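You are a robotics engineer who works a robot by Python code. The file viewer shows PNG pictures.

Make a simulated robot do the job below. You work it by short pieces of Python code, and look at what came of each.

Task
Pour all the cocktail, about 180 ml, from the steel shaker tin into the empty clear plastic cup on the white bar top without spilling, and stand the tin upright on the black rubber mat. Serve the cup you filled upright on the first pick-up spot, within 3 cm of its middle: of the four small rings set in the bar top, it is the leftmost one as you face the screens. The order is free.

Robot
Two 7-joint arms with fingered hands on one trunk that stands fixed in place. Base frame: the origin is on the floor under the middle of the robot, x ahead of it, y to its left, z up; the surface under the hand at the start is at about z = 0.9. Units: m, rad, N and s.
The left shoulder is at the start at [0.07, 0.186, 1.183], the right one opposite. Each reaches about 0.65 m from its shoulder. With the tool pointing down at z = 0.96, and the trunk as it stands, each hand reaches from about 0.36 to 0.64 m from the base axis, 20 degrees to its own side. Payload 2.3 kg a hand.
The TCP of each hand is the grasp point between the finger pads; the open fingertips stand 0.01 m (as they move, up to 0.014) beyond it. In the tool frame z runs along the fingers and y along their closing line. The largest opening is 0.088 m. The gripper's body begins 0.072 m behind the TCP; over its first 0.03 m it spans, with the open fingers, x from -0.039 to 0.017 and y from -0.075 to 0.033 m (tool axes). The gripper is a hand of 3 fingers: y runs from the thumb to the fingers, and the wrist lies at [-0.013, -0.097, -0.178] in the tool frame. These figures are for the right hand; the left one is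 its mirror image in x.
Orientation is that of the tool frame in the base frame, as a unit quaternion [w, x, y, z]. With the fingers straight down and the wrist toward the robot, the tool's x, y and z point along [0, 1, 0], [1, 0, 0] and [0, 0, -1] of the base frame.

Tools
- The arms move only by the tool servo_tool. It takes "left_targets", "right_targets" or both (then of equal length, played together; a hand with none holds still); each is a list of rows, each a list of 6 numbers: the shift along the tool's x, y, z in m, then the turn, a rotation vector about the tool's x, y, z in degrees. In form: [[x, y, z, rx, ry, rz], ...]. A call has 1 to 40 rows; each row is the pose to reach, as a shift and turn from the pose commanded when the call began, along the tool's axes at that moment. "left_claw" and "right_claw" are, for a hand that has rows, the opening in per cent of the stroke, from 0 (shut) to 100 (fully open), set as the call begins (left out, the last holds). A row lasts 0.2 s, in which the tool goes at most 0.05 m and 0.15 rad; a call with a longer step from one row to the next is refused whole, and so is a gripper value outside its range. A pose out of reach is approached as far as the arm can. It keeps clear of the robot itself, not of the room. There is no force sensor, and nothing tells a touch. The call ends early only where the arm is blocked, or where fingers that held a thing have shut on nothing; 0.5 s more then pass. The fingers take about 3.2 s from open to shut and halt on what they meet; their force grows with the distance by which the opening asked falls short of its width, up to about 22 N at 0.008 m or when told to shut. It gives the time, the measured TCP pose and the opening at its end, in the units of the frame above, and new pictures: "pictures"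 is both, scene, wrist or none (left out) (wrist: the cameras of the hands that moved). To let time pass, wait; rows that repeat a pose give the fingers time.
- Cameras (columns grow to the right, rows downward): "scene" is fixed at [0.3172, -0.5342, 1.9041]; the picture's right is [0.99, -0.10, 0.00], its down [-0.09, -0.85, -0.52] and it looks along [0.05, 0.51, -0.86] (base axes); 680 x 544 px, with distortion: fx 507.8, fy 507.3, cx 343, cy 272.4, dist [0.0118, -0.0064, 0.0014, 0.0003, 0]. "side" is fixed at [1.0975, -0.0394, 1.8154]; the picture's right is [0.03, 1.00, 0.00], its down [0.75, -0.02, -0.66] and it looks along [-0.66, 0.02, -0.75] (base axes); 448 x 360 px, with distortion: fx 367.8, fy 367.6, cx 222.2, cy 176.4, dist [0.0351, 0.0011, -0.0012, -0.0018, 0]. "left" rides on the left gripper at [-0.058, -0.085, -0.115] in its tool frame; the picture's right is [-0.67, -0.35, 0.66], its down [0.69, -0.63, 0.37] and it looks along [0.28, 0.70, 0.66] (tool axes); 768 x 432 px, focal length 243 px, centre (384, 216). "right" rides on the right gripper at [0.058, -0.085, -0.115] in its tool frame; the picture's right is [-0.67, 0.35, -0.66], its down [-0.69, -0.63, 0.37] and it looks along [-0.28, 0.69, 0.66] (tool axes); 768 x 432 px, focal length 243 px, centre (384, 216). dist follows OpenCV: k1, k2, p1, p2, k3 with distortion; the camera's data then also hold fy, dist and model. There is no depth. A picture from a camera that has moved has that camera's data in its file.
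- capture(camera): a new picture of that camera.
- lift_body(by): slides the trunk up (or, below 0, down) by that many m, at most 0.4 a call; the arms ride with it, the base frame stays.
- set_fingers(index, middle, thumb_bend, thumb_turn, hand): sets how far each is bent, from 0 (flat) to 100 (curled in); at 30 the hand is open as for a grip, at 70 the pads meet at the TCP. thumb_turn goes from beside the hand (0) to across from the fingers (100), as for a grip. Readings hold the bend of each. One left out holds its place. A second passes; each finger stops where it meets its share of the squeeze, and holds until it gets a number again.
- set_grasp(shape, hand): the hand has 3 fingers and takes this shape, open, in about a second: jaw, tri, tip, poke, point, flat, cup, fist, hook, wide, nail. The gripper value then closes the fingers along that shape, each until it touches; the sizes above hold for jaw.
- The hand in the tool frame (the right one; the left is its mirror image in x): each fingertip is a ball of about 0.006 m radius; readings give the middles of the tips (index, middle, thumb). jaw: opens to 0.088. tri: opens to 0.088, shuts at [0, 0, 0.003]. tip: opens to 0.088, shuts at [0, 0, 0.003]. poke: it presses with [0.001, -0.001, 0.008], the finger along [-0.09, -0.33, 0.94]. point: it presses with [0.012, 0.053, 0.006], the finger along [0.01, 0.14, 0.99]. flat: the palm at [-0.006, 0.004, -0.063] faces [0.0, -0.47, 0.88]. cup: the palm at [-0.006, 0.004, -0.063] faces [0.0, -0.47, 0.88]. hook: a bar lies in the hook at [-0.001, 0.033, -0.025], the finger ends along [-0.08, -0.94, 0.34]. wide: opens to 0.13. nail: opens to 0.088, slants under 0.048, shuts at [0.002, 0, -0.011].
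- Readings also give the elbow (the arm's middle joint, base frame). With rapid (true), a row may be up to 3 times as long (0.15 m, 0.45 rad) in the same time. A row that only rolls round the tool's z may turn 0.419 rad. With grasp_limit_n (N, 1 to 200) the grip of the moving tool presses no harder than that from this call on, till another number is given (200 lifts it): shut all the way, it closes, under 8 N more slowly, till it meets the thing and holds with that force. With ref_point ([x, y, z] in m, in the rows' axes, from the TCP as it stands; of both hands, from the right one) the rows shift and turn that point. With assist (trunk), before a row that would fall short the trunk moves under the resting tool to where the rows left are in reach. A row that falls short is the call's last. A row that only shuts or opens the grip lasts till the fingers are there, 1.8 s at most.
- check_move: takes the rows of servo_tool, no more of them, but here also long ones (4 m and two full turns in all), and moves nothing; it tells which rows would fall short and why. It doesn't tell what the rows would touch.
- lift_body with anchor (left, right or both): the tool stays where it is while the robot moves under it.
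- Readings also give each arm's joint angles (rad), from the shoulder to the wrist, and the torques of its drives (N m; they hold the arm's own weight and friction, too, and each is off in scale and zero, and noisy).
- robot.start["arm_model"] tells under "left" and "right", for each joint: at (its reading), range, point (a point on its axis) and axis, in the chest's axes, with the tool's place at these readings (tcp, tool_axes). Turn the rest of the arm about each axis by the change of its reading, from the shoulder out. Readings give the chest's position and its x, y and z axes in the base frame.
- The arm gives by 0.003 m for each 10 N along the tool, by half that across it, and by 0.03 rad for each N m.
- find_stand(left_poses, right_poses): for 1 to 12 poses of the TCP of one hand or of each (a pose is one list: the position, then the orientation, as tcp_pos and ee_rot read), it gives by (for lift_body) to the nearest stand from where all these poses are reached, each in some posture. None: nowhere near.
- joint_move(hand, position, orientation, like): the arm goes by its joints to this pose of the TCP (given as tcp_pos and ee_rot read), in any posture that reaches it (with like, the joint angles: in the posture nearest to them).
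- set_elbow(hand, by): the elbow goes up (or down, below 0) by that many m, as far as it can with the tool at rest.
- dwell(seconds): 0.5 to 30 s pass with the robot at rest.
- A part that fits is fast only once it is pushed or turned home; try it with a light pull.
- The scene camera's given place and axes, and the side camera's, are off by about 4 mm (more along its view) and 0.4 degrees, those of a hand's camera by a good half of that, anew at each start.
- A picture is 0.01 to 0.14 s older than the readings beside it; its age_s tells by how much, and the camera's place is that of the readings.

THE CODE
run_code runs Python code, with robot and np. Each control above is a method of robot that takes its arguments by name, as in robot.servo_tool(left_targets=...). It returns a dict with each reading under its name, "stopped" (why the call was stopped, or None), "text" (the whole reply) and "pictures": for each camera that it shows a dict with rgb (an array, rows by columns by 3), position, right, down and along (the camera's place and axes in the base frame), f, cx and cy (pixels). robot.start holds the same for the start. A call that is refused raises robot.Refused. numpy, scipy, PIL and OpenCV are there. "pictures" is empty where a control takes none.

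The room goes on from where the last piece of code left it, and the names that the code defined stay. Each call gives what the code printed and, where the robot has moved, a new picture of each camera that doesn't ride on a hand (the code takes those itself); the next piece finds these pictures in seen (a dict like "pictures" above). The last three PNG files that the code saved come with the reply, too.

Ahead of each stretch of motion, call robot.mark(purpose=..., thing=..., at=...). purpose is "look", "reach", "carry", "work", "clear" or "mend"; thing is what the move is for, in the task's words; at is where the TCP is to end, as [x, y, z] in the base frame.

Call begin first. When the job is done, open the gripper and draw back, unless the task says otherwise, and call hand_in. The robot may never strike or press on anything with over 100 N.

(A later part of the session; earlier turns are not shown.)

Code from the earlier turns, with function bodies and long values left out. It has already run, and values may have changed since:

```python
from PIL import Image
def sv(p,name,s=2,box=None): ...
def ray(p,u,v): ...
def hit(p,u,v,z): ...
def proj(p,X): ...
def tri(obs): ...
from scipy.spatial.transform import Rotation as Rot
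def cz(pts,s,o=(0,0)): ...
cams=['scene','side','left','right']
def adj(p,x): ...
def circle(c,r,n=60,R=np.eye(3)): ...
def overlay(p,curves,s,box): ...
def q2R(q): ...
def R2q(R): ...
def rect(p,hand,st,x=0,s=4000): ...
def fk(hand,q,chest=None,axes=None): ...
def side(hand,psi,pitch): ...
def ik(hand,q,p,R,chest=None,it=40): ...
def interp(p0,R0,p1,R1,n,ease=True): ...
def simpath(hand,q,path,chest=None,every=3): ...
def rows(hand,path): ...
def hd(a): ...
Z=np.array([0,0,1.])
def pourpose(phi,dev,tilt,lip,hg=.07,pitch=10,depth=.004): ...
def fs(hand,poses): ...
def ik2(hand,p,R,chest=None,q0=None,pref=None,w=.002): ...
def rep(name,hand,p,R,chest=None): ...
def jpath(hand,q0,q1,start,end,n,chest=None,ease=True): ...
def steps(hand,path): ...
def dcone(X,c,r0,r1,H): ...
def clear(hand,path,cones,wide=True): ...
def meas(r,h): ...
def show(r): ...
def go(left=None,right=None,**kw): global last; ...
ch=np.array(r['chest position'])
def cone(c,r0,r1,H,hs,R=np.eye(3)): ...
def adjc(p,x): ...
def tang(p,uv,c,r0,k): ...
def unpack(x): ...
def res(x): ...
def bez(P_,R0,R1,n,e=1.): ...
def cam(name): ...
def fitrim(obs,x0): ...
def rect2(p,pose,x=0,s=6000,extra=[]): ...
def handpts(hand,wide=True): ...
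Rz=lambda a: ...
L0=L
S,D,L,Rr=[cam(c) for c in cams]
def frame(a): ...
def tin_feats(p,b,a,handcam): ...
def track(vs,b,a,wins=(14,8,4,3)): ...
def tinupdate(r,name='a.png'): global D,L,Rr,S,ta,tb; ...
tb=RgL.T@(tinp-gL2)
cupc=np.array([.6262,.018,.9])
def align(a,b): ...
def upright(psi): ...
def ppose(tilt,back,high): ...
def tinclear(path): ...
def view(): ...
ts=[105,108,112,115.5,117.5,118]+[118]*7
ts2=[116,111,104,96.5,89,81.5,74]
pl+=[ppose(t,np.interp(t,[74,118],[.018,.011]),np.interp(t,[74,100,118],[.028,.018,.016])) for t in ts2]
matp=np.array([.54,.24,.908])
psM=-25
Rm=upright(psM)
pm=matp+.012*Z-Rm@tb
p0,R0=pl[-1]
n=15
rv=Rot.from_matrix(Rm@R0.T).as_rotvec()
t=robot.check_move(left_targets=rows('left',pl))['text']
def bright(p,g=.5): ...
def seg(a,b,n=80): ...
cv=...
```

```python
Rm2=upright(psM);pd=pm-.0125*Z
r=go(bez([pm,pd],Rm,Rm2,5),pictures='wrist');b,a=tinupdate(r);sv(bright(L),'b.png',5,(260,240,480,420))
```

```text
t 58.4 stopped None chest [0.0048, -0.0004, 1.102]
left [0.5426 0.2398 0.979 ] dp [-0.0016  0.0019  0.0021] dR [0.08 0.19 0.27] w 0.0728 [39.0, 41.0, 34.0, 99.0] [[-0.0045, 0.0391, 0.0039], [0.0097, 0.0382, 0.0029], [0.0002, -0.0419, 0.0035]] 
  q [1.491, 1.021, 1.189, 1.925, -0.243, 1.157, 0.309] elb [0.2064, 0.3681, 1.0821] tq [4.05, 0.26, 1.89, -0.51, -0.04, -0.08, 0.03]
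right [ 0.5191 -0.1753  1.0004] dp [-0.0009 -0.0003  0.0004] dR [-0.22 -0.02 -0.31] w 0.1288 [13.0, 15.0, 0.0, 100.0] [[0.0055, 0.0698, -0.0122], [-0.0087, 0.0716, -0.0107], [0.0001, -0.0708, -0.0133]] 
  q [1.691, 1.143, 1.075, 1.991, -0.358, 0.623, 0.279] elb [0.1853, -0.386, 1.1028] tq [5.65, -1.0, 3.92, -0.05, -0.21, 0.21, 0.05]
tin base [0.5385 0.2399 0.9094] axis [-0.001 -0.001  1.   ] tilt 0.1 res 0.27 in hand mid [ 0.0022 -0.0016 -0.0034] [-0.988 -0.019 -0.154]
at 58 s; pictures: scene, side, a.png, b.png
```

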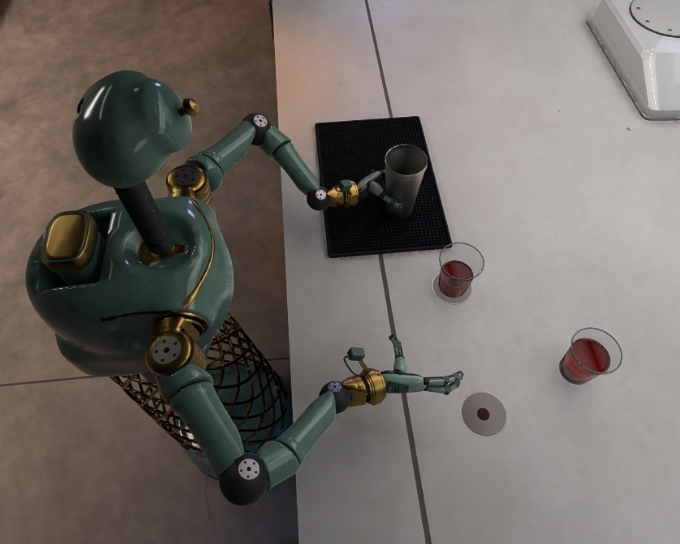

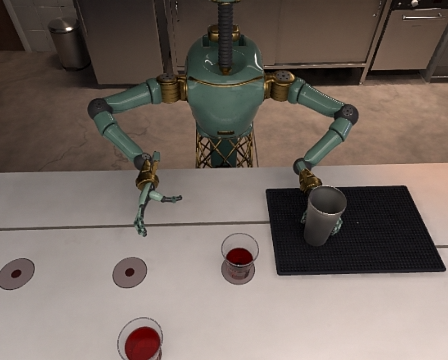

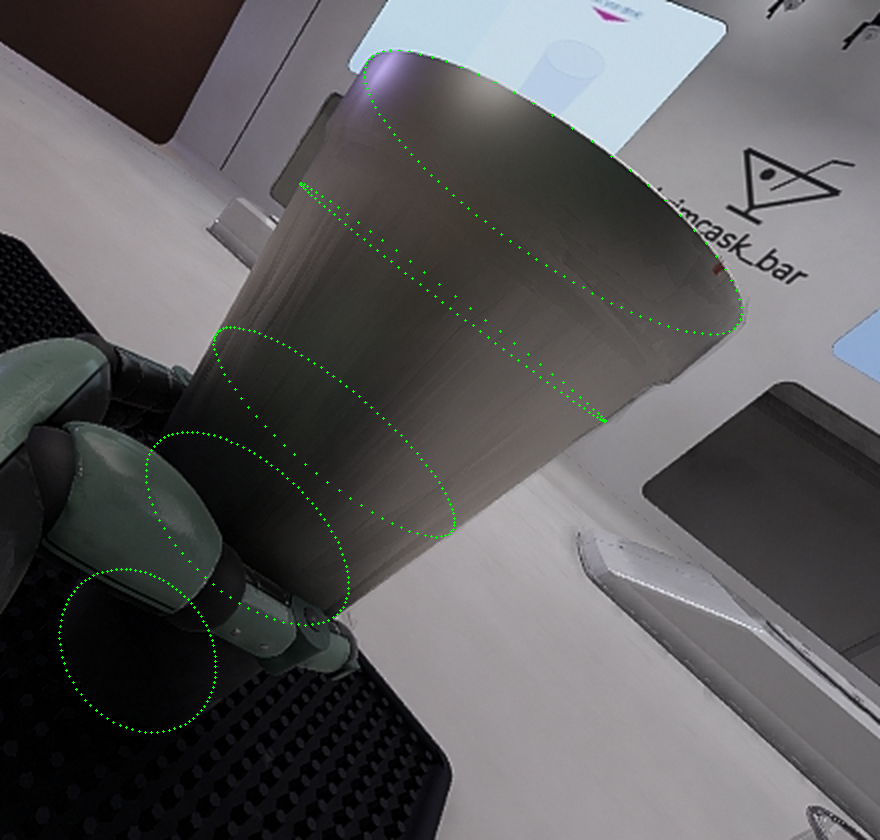

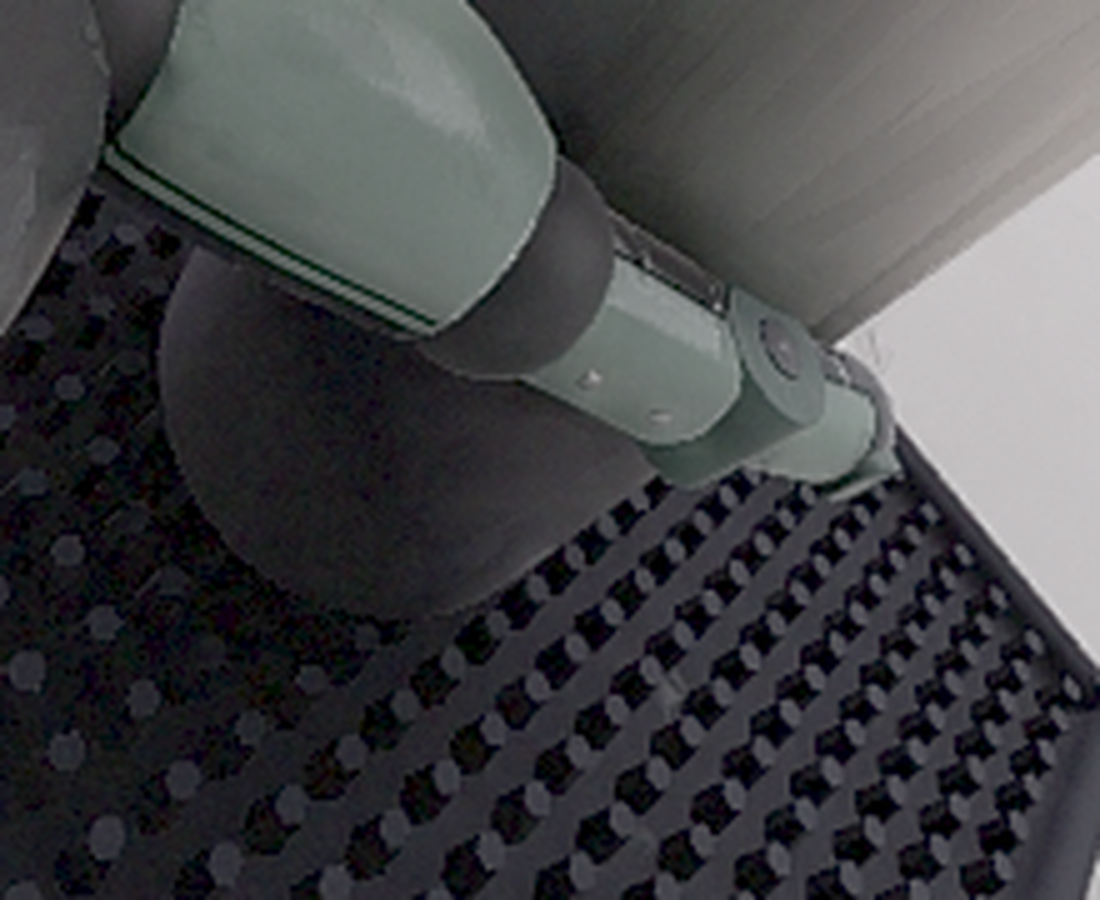

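```python
TM=(b.copy(),.031,.0455,.175)
pe=pd-.105*hd(psM)+.015*Z
pl=bez([pd,pd-.05*hd(psM),pe],Rm2,Rm2,9)
print(clear('left',pl,[TM]).T,ik2('left',pe,Rm2,ch)[0])
t=robot.check_move(left_targets=rows('left',pl))['text'];print(t)
if 'short' not in t:
    robot.mark(purpose='clear',thing='steel shaker tin',at=list(map(float,pe)))
    r=go([(pd,Rm2)]*4,left_claw=100)
    if r['left_gripper_width']>.11:
        r=go(pl,pictures='wrist')
    S,D,L,Rr=[cam(c) for c in cams]
    print(track([(L,True),(S,False),(D,False)],TM[0],Z))
    Image.fromarray(overlay(Rr,[circle([*cupc[:2],.901+h],.0295+.0135*h/.107) for h in(.054,)]+[circle([*cupc[:2],1.0075],.0462)],6,(130,250,330,420))).save('a.png')
    sv(S,'b.png',4,(300,100,640,440));sv(D,'c.png',5,(200,165,448,310))
    print('ml',np.pi*.053*(.0295**2+.0295*.0363+.0363**2)/3*1e6)
```

```text
[[0.011 0.018 0.028 0.039 0.052 0.064 0.075 0.083 0.086]
 [0.047 0.048 0.048 0.05  0.053 0.056 0.059 0.061 0.062]] [ 1.55691454  1.46824736  1.07288602  2.32308909 -0.39716226  1.11979017
  0.26553521]
every row is in reach
left fingertips at the last pose, as now bent (base frame): [[0.468, 0.316, 0.995], [0.466, 0.316, 0.981], [0.432, 0.243, 0.992]]
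t 60.3 stopped None chest [0.0053, -0.0, 1.1019]
left [0.5425 0.2376 0.9766] dp [-0.0017 -0.0003 -0.0003] dR [-0.12  0.07  0.28] w 0.1289 [13.0, 15.0, 0.0, 100.0] [[-0.0056, 0.0708, -0.0118], [0.0099, 0.0713, -0.0113], [0.0003, -0.0711, -0.0125]] 
  q [1.487, 1.019, 1.189, 1.925, -0.251, 1.159, 0.318] elb [0.2067, 0.3721, 1.0817] tq [5.54, 1.06, 2.89, -0.17, -0.49, 0.18, 0.01]
right [ 0.5194 -0.1749  1.0002] dp [-0.0006  0.0001  0.0002] dR [-0.22 -0.02 -0.31] w 0.1288 [13.0, 15.0, 0.0, 100.0] [[0.0055, 0.0698, -0.0122], [-0.0087, 0.0716, -0.0107], [0.0001, -0.0708, -0.0133]] 
  q [1.691, 1.143, 1.075, 1.993, -0.358, 0.625, 0.278] elb [0.1853, -0.386, 1.1028] tq [6.34, -0.06, 3.86, 0.21, -0.22, 0.26, 0.02]
t 62.5 stopped None chest [0.0044, 0.0005, 1.1039]
left [0.4471 0.2835 0.9923] dp [-0.002   0.0012  0.0004] dR [-0.13  0.07  0.12] w 0.1289 [13.0, 15.0, 0.0, 100.0] [[-0.0056, 0.0708, -0.0118], [0.0099, 0.0713, -0.0113], [0.0003, -0.0711, -0.0125]] 
  q [1.524, 1.492, 1.103, 2.349, -0.408, 1.127, 0.262] elb [0.1082, 0.4124, 1.0903] tq [2.8, 0.85, 2.27, 0.22, -0.58, 0.22, 0.05]
right [ 0.5204 -0.1737  1.0002] dp [0.0004 0.0013 0.0002] dR [-0.22 -0.02 -0.31] w 0.1288 [13.0, 15.0, 0.0, 100.0] [[0.0055, 0.0698, -0.0122], [-0.0087, 0.0716, -0.0107], [0.0001, -0.0708, -0.0133]] 
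  q [1.689, 1.14, 1.077, 1.986, -0.358, 0.621, 0.281] elb [0.1845, -0.3845, 1.1057] tq [6.54, -0.54, 3.82, 0.24, -0.18, 0.31, -0.01]
(array([0.54149014, 0.23918292, 0.90996803]), array([-0.02685766,  0.00823134,  0.99960538]), np.float64(0.4868620061513379))
ml 180.8676361167899
at 62 s; pictures: scene, side, a.png, b.png, c.png
```

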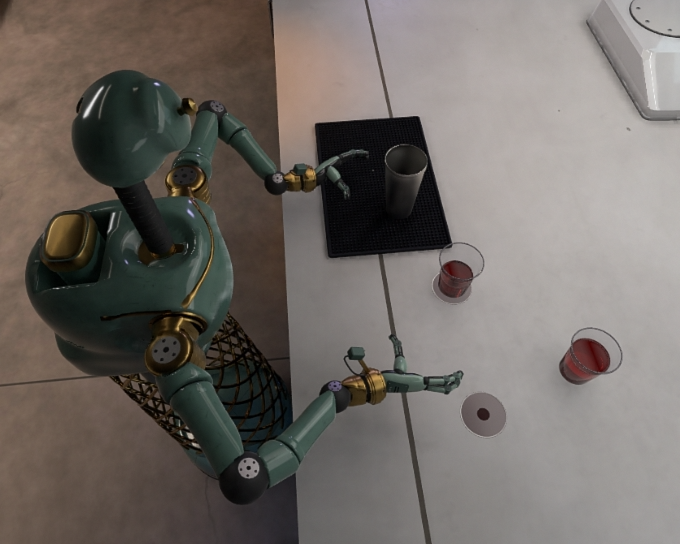

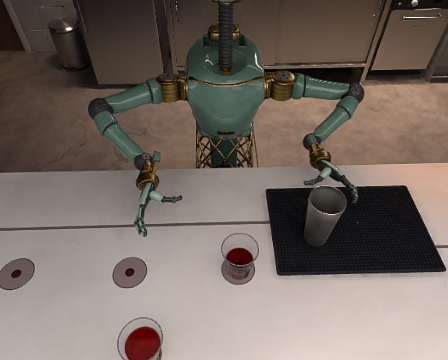

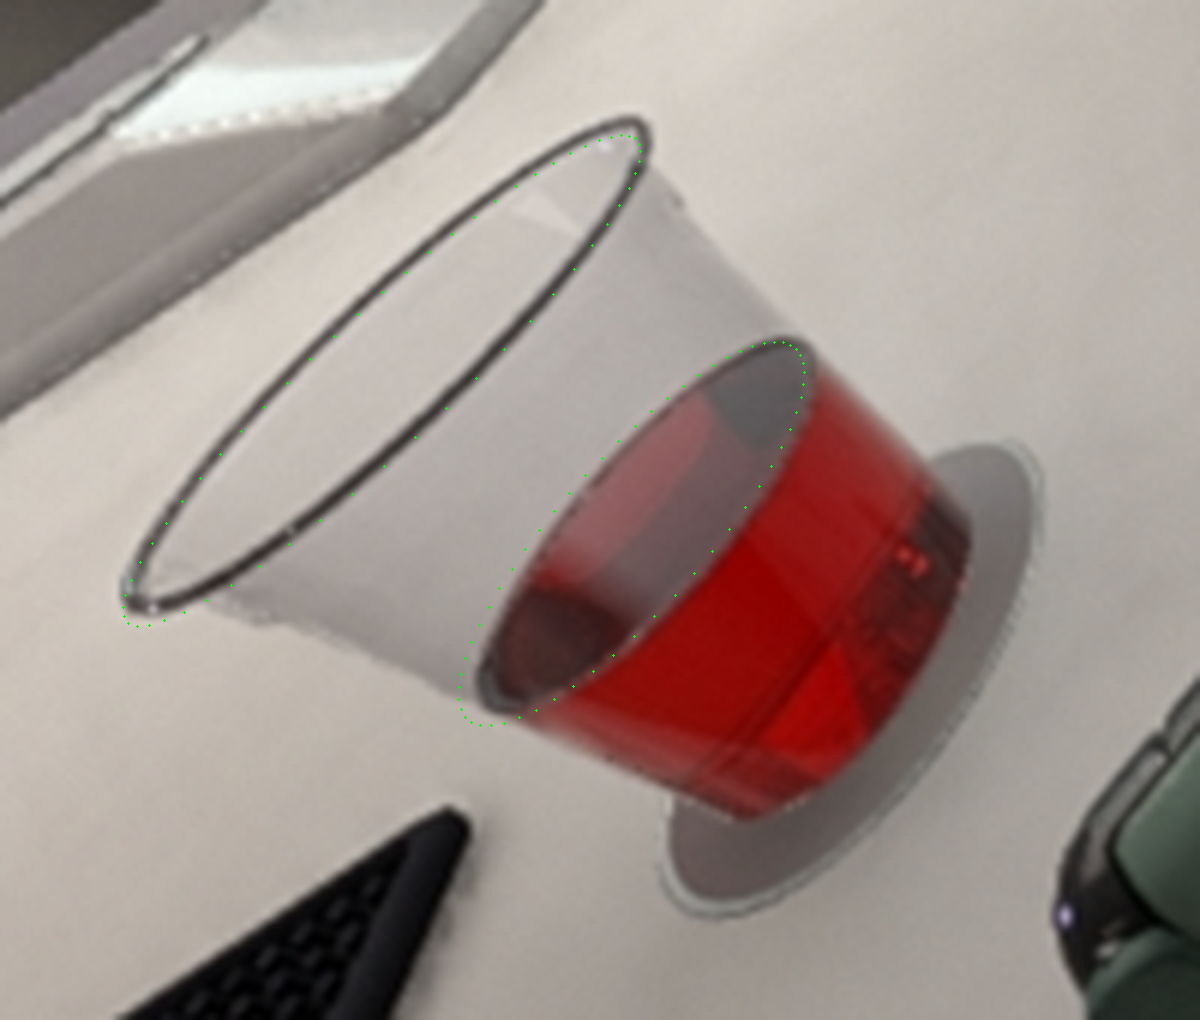

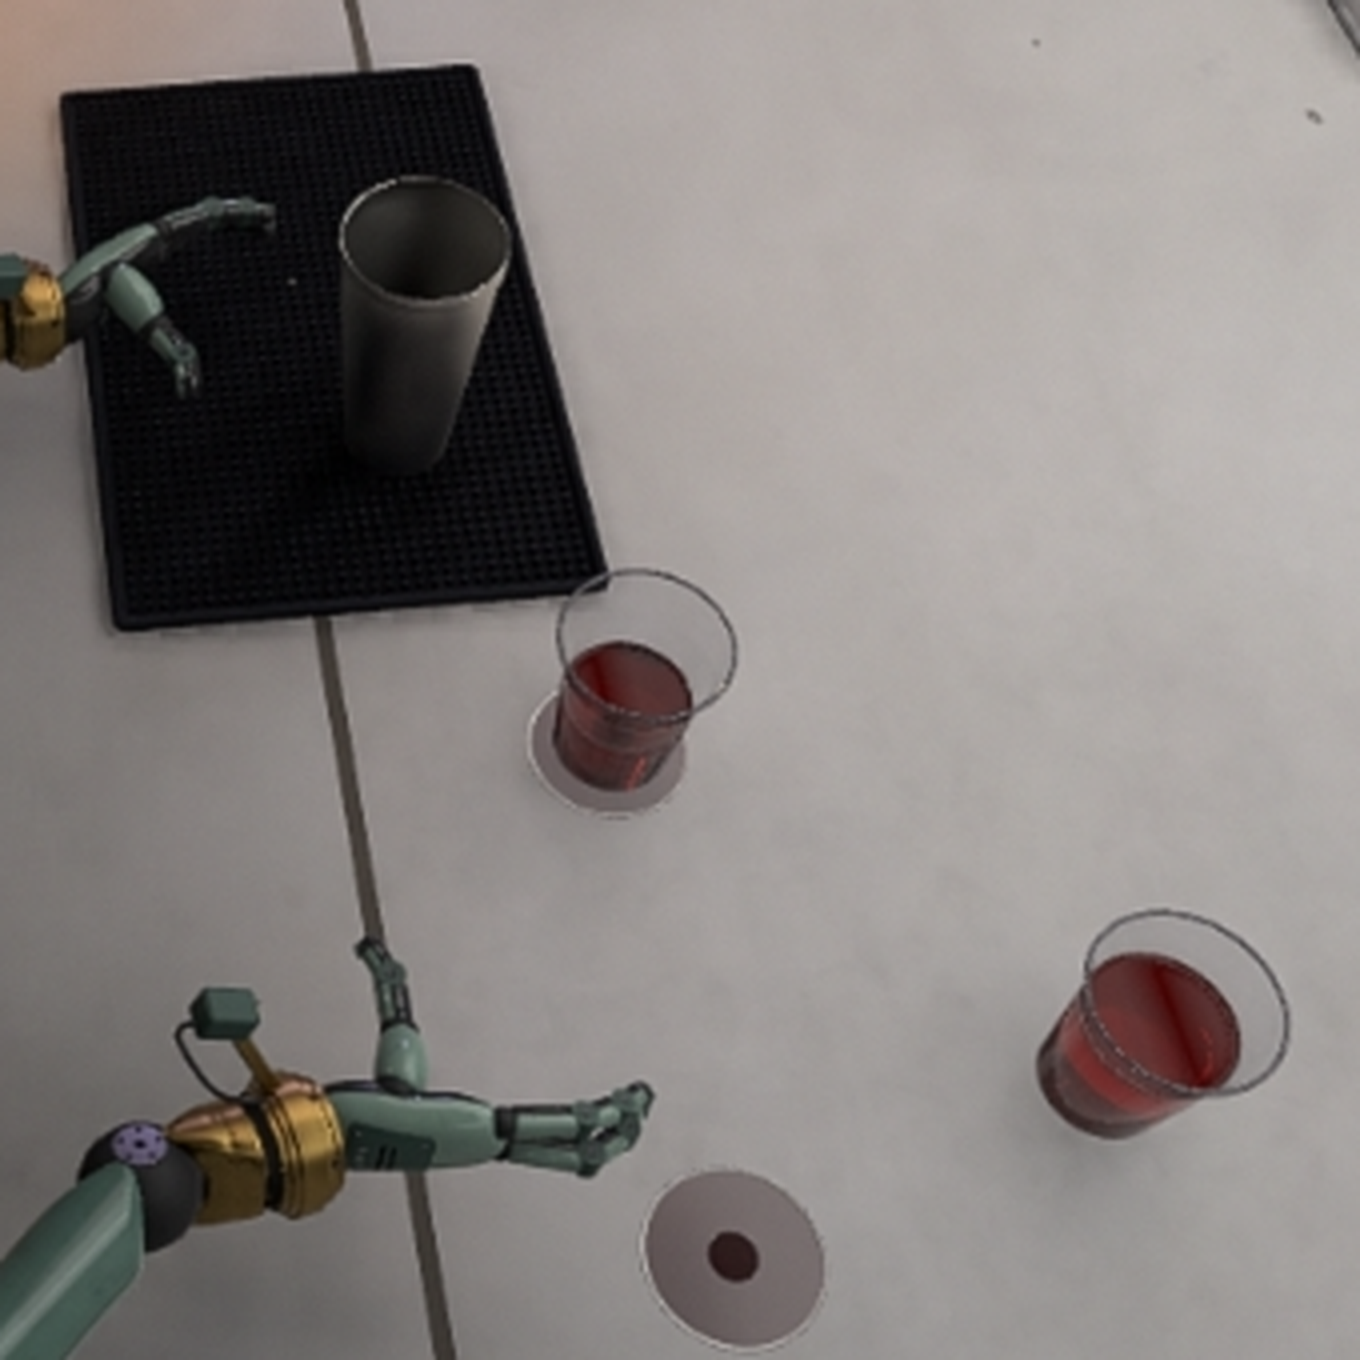

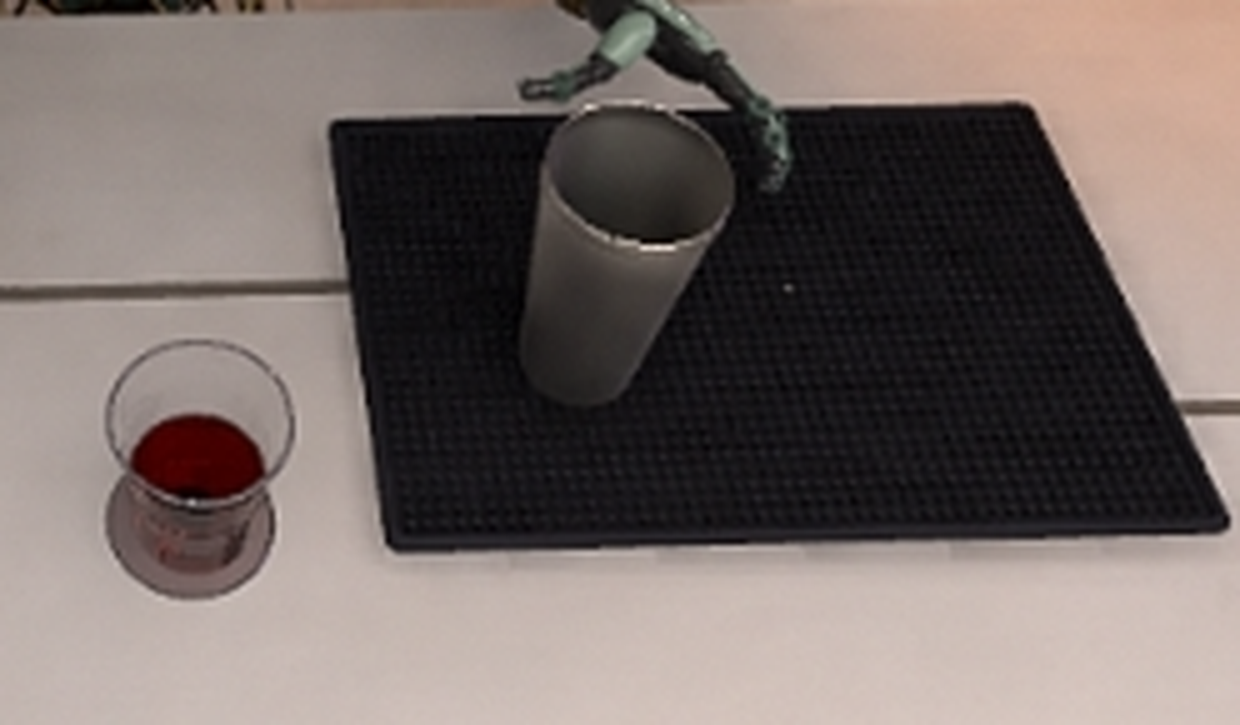

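Request:
hand_in()

```text
Handed in.
```

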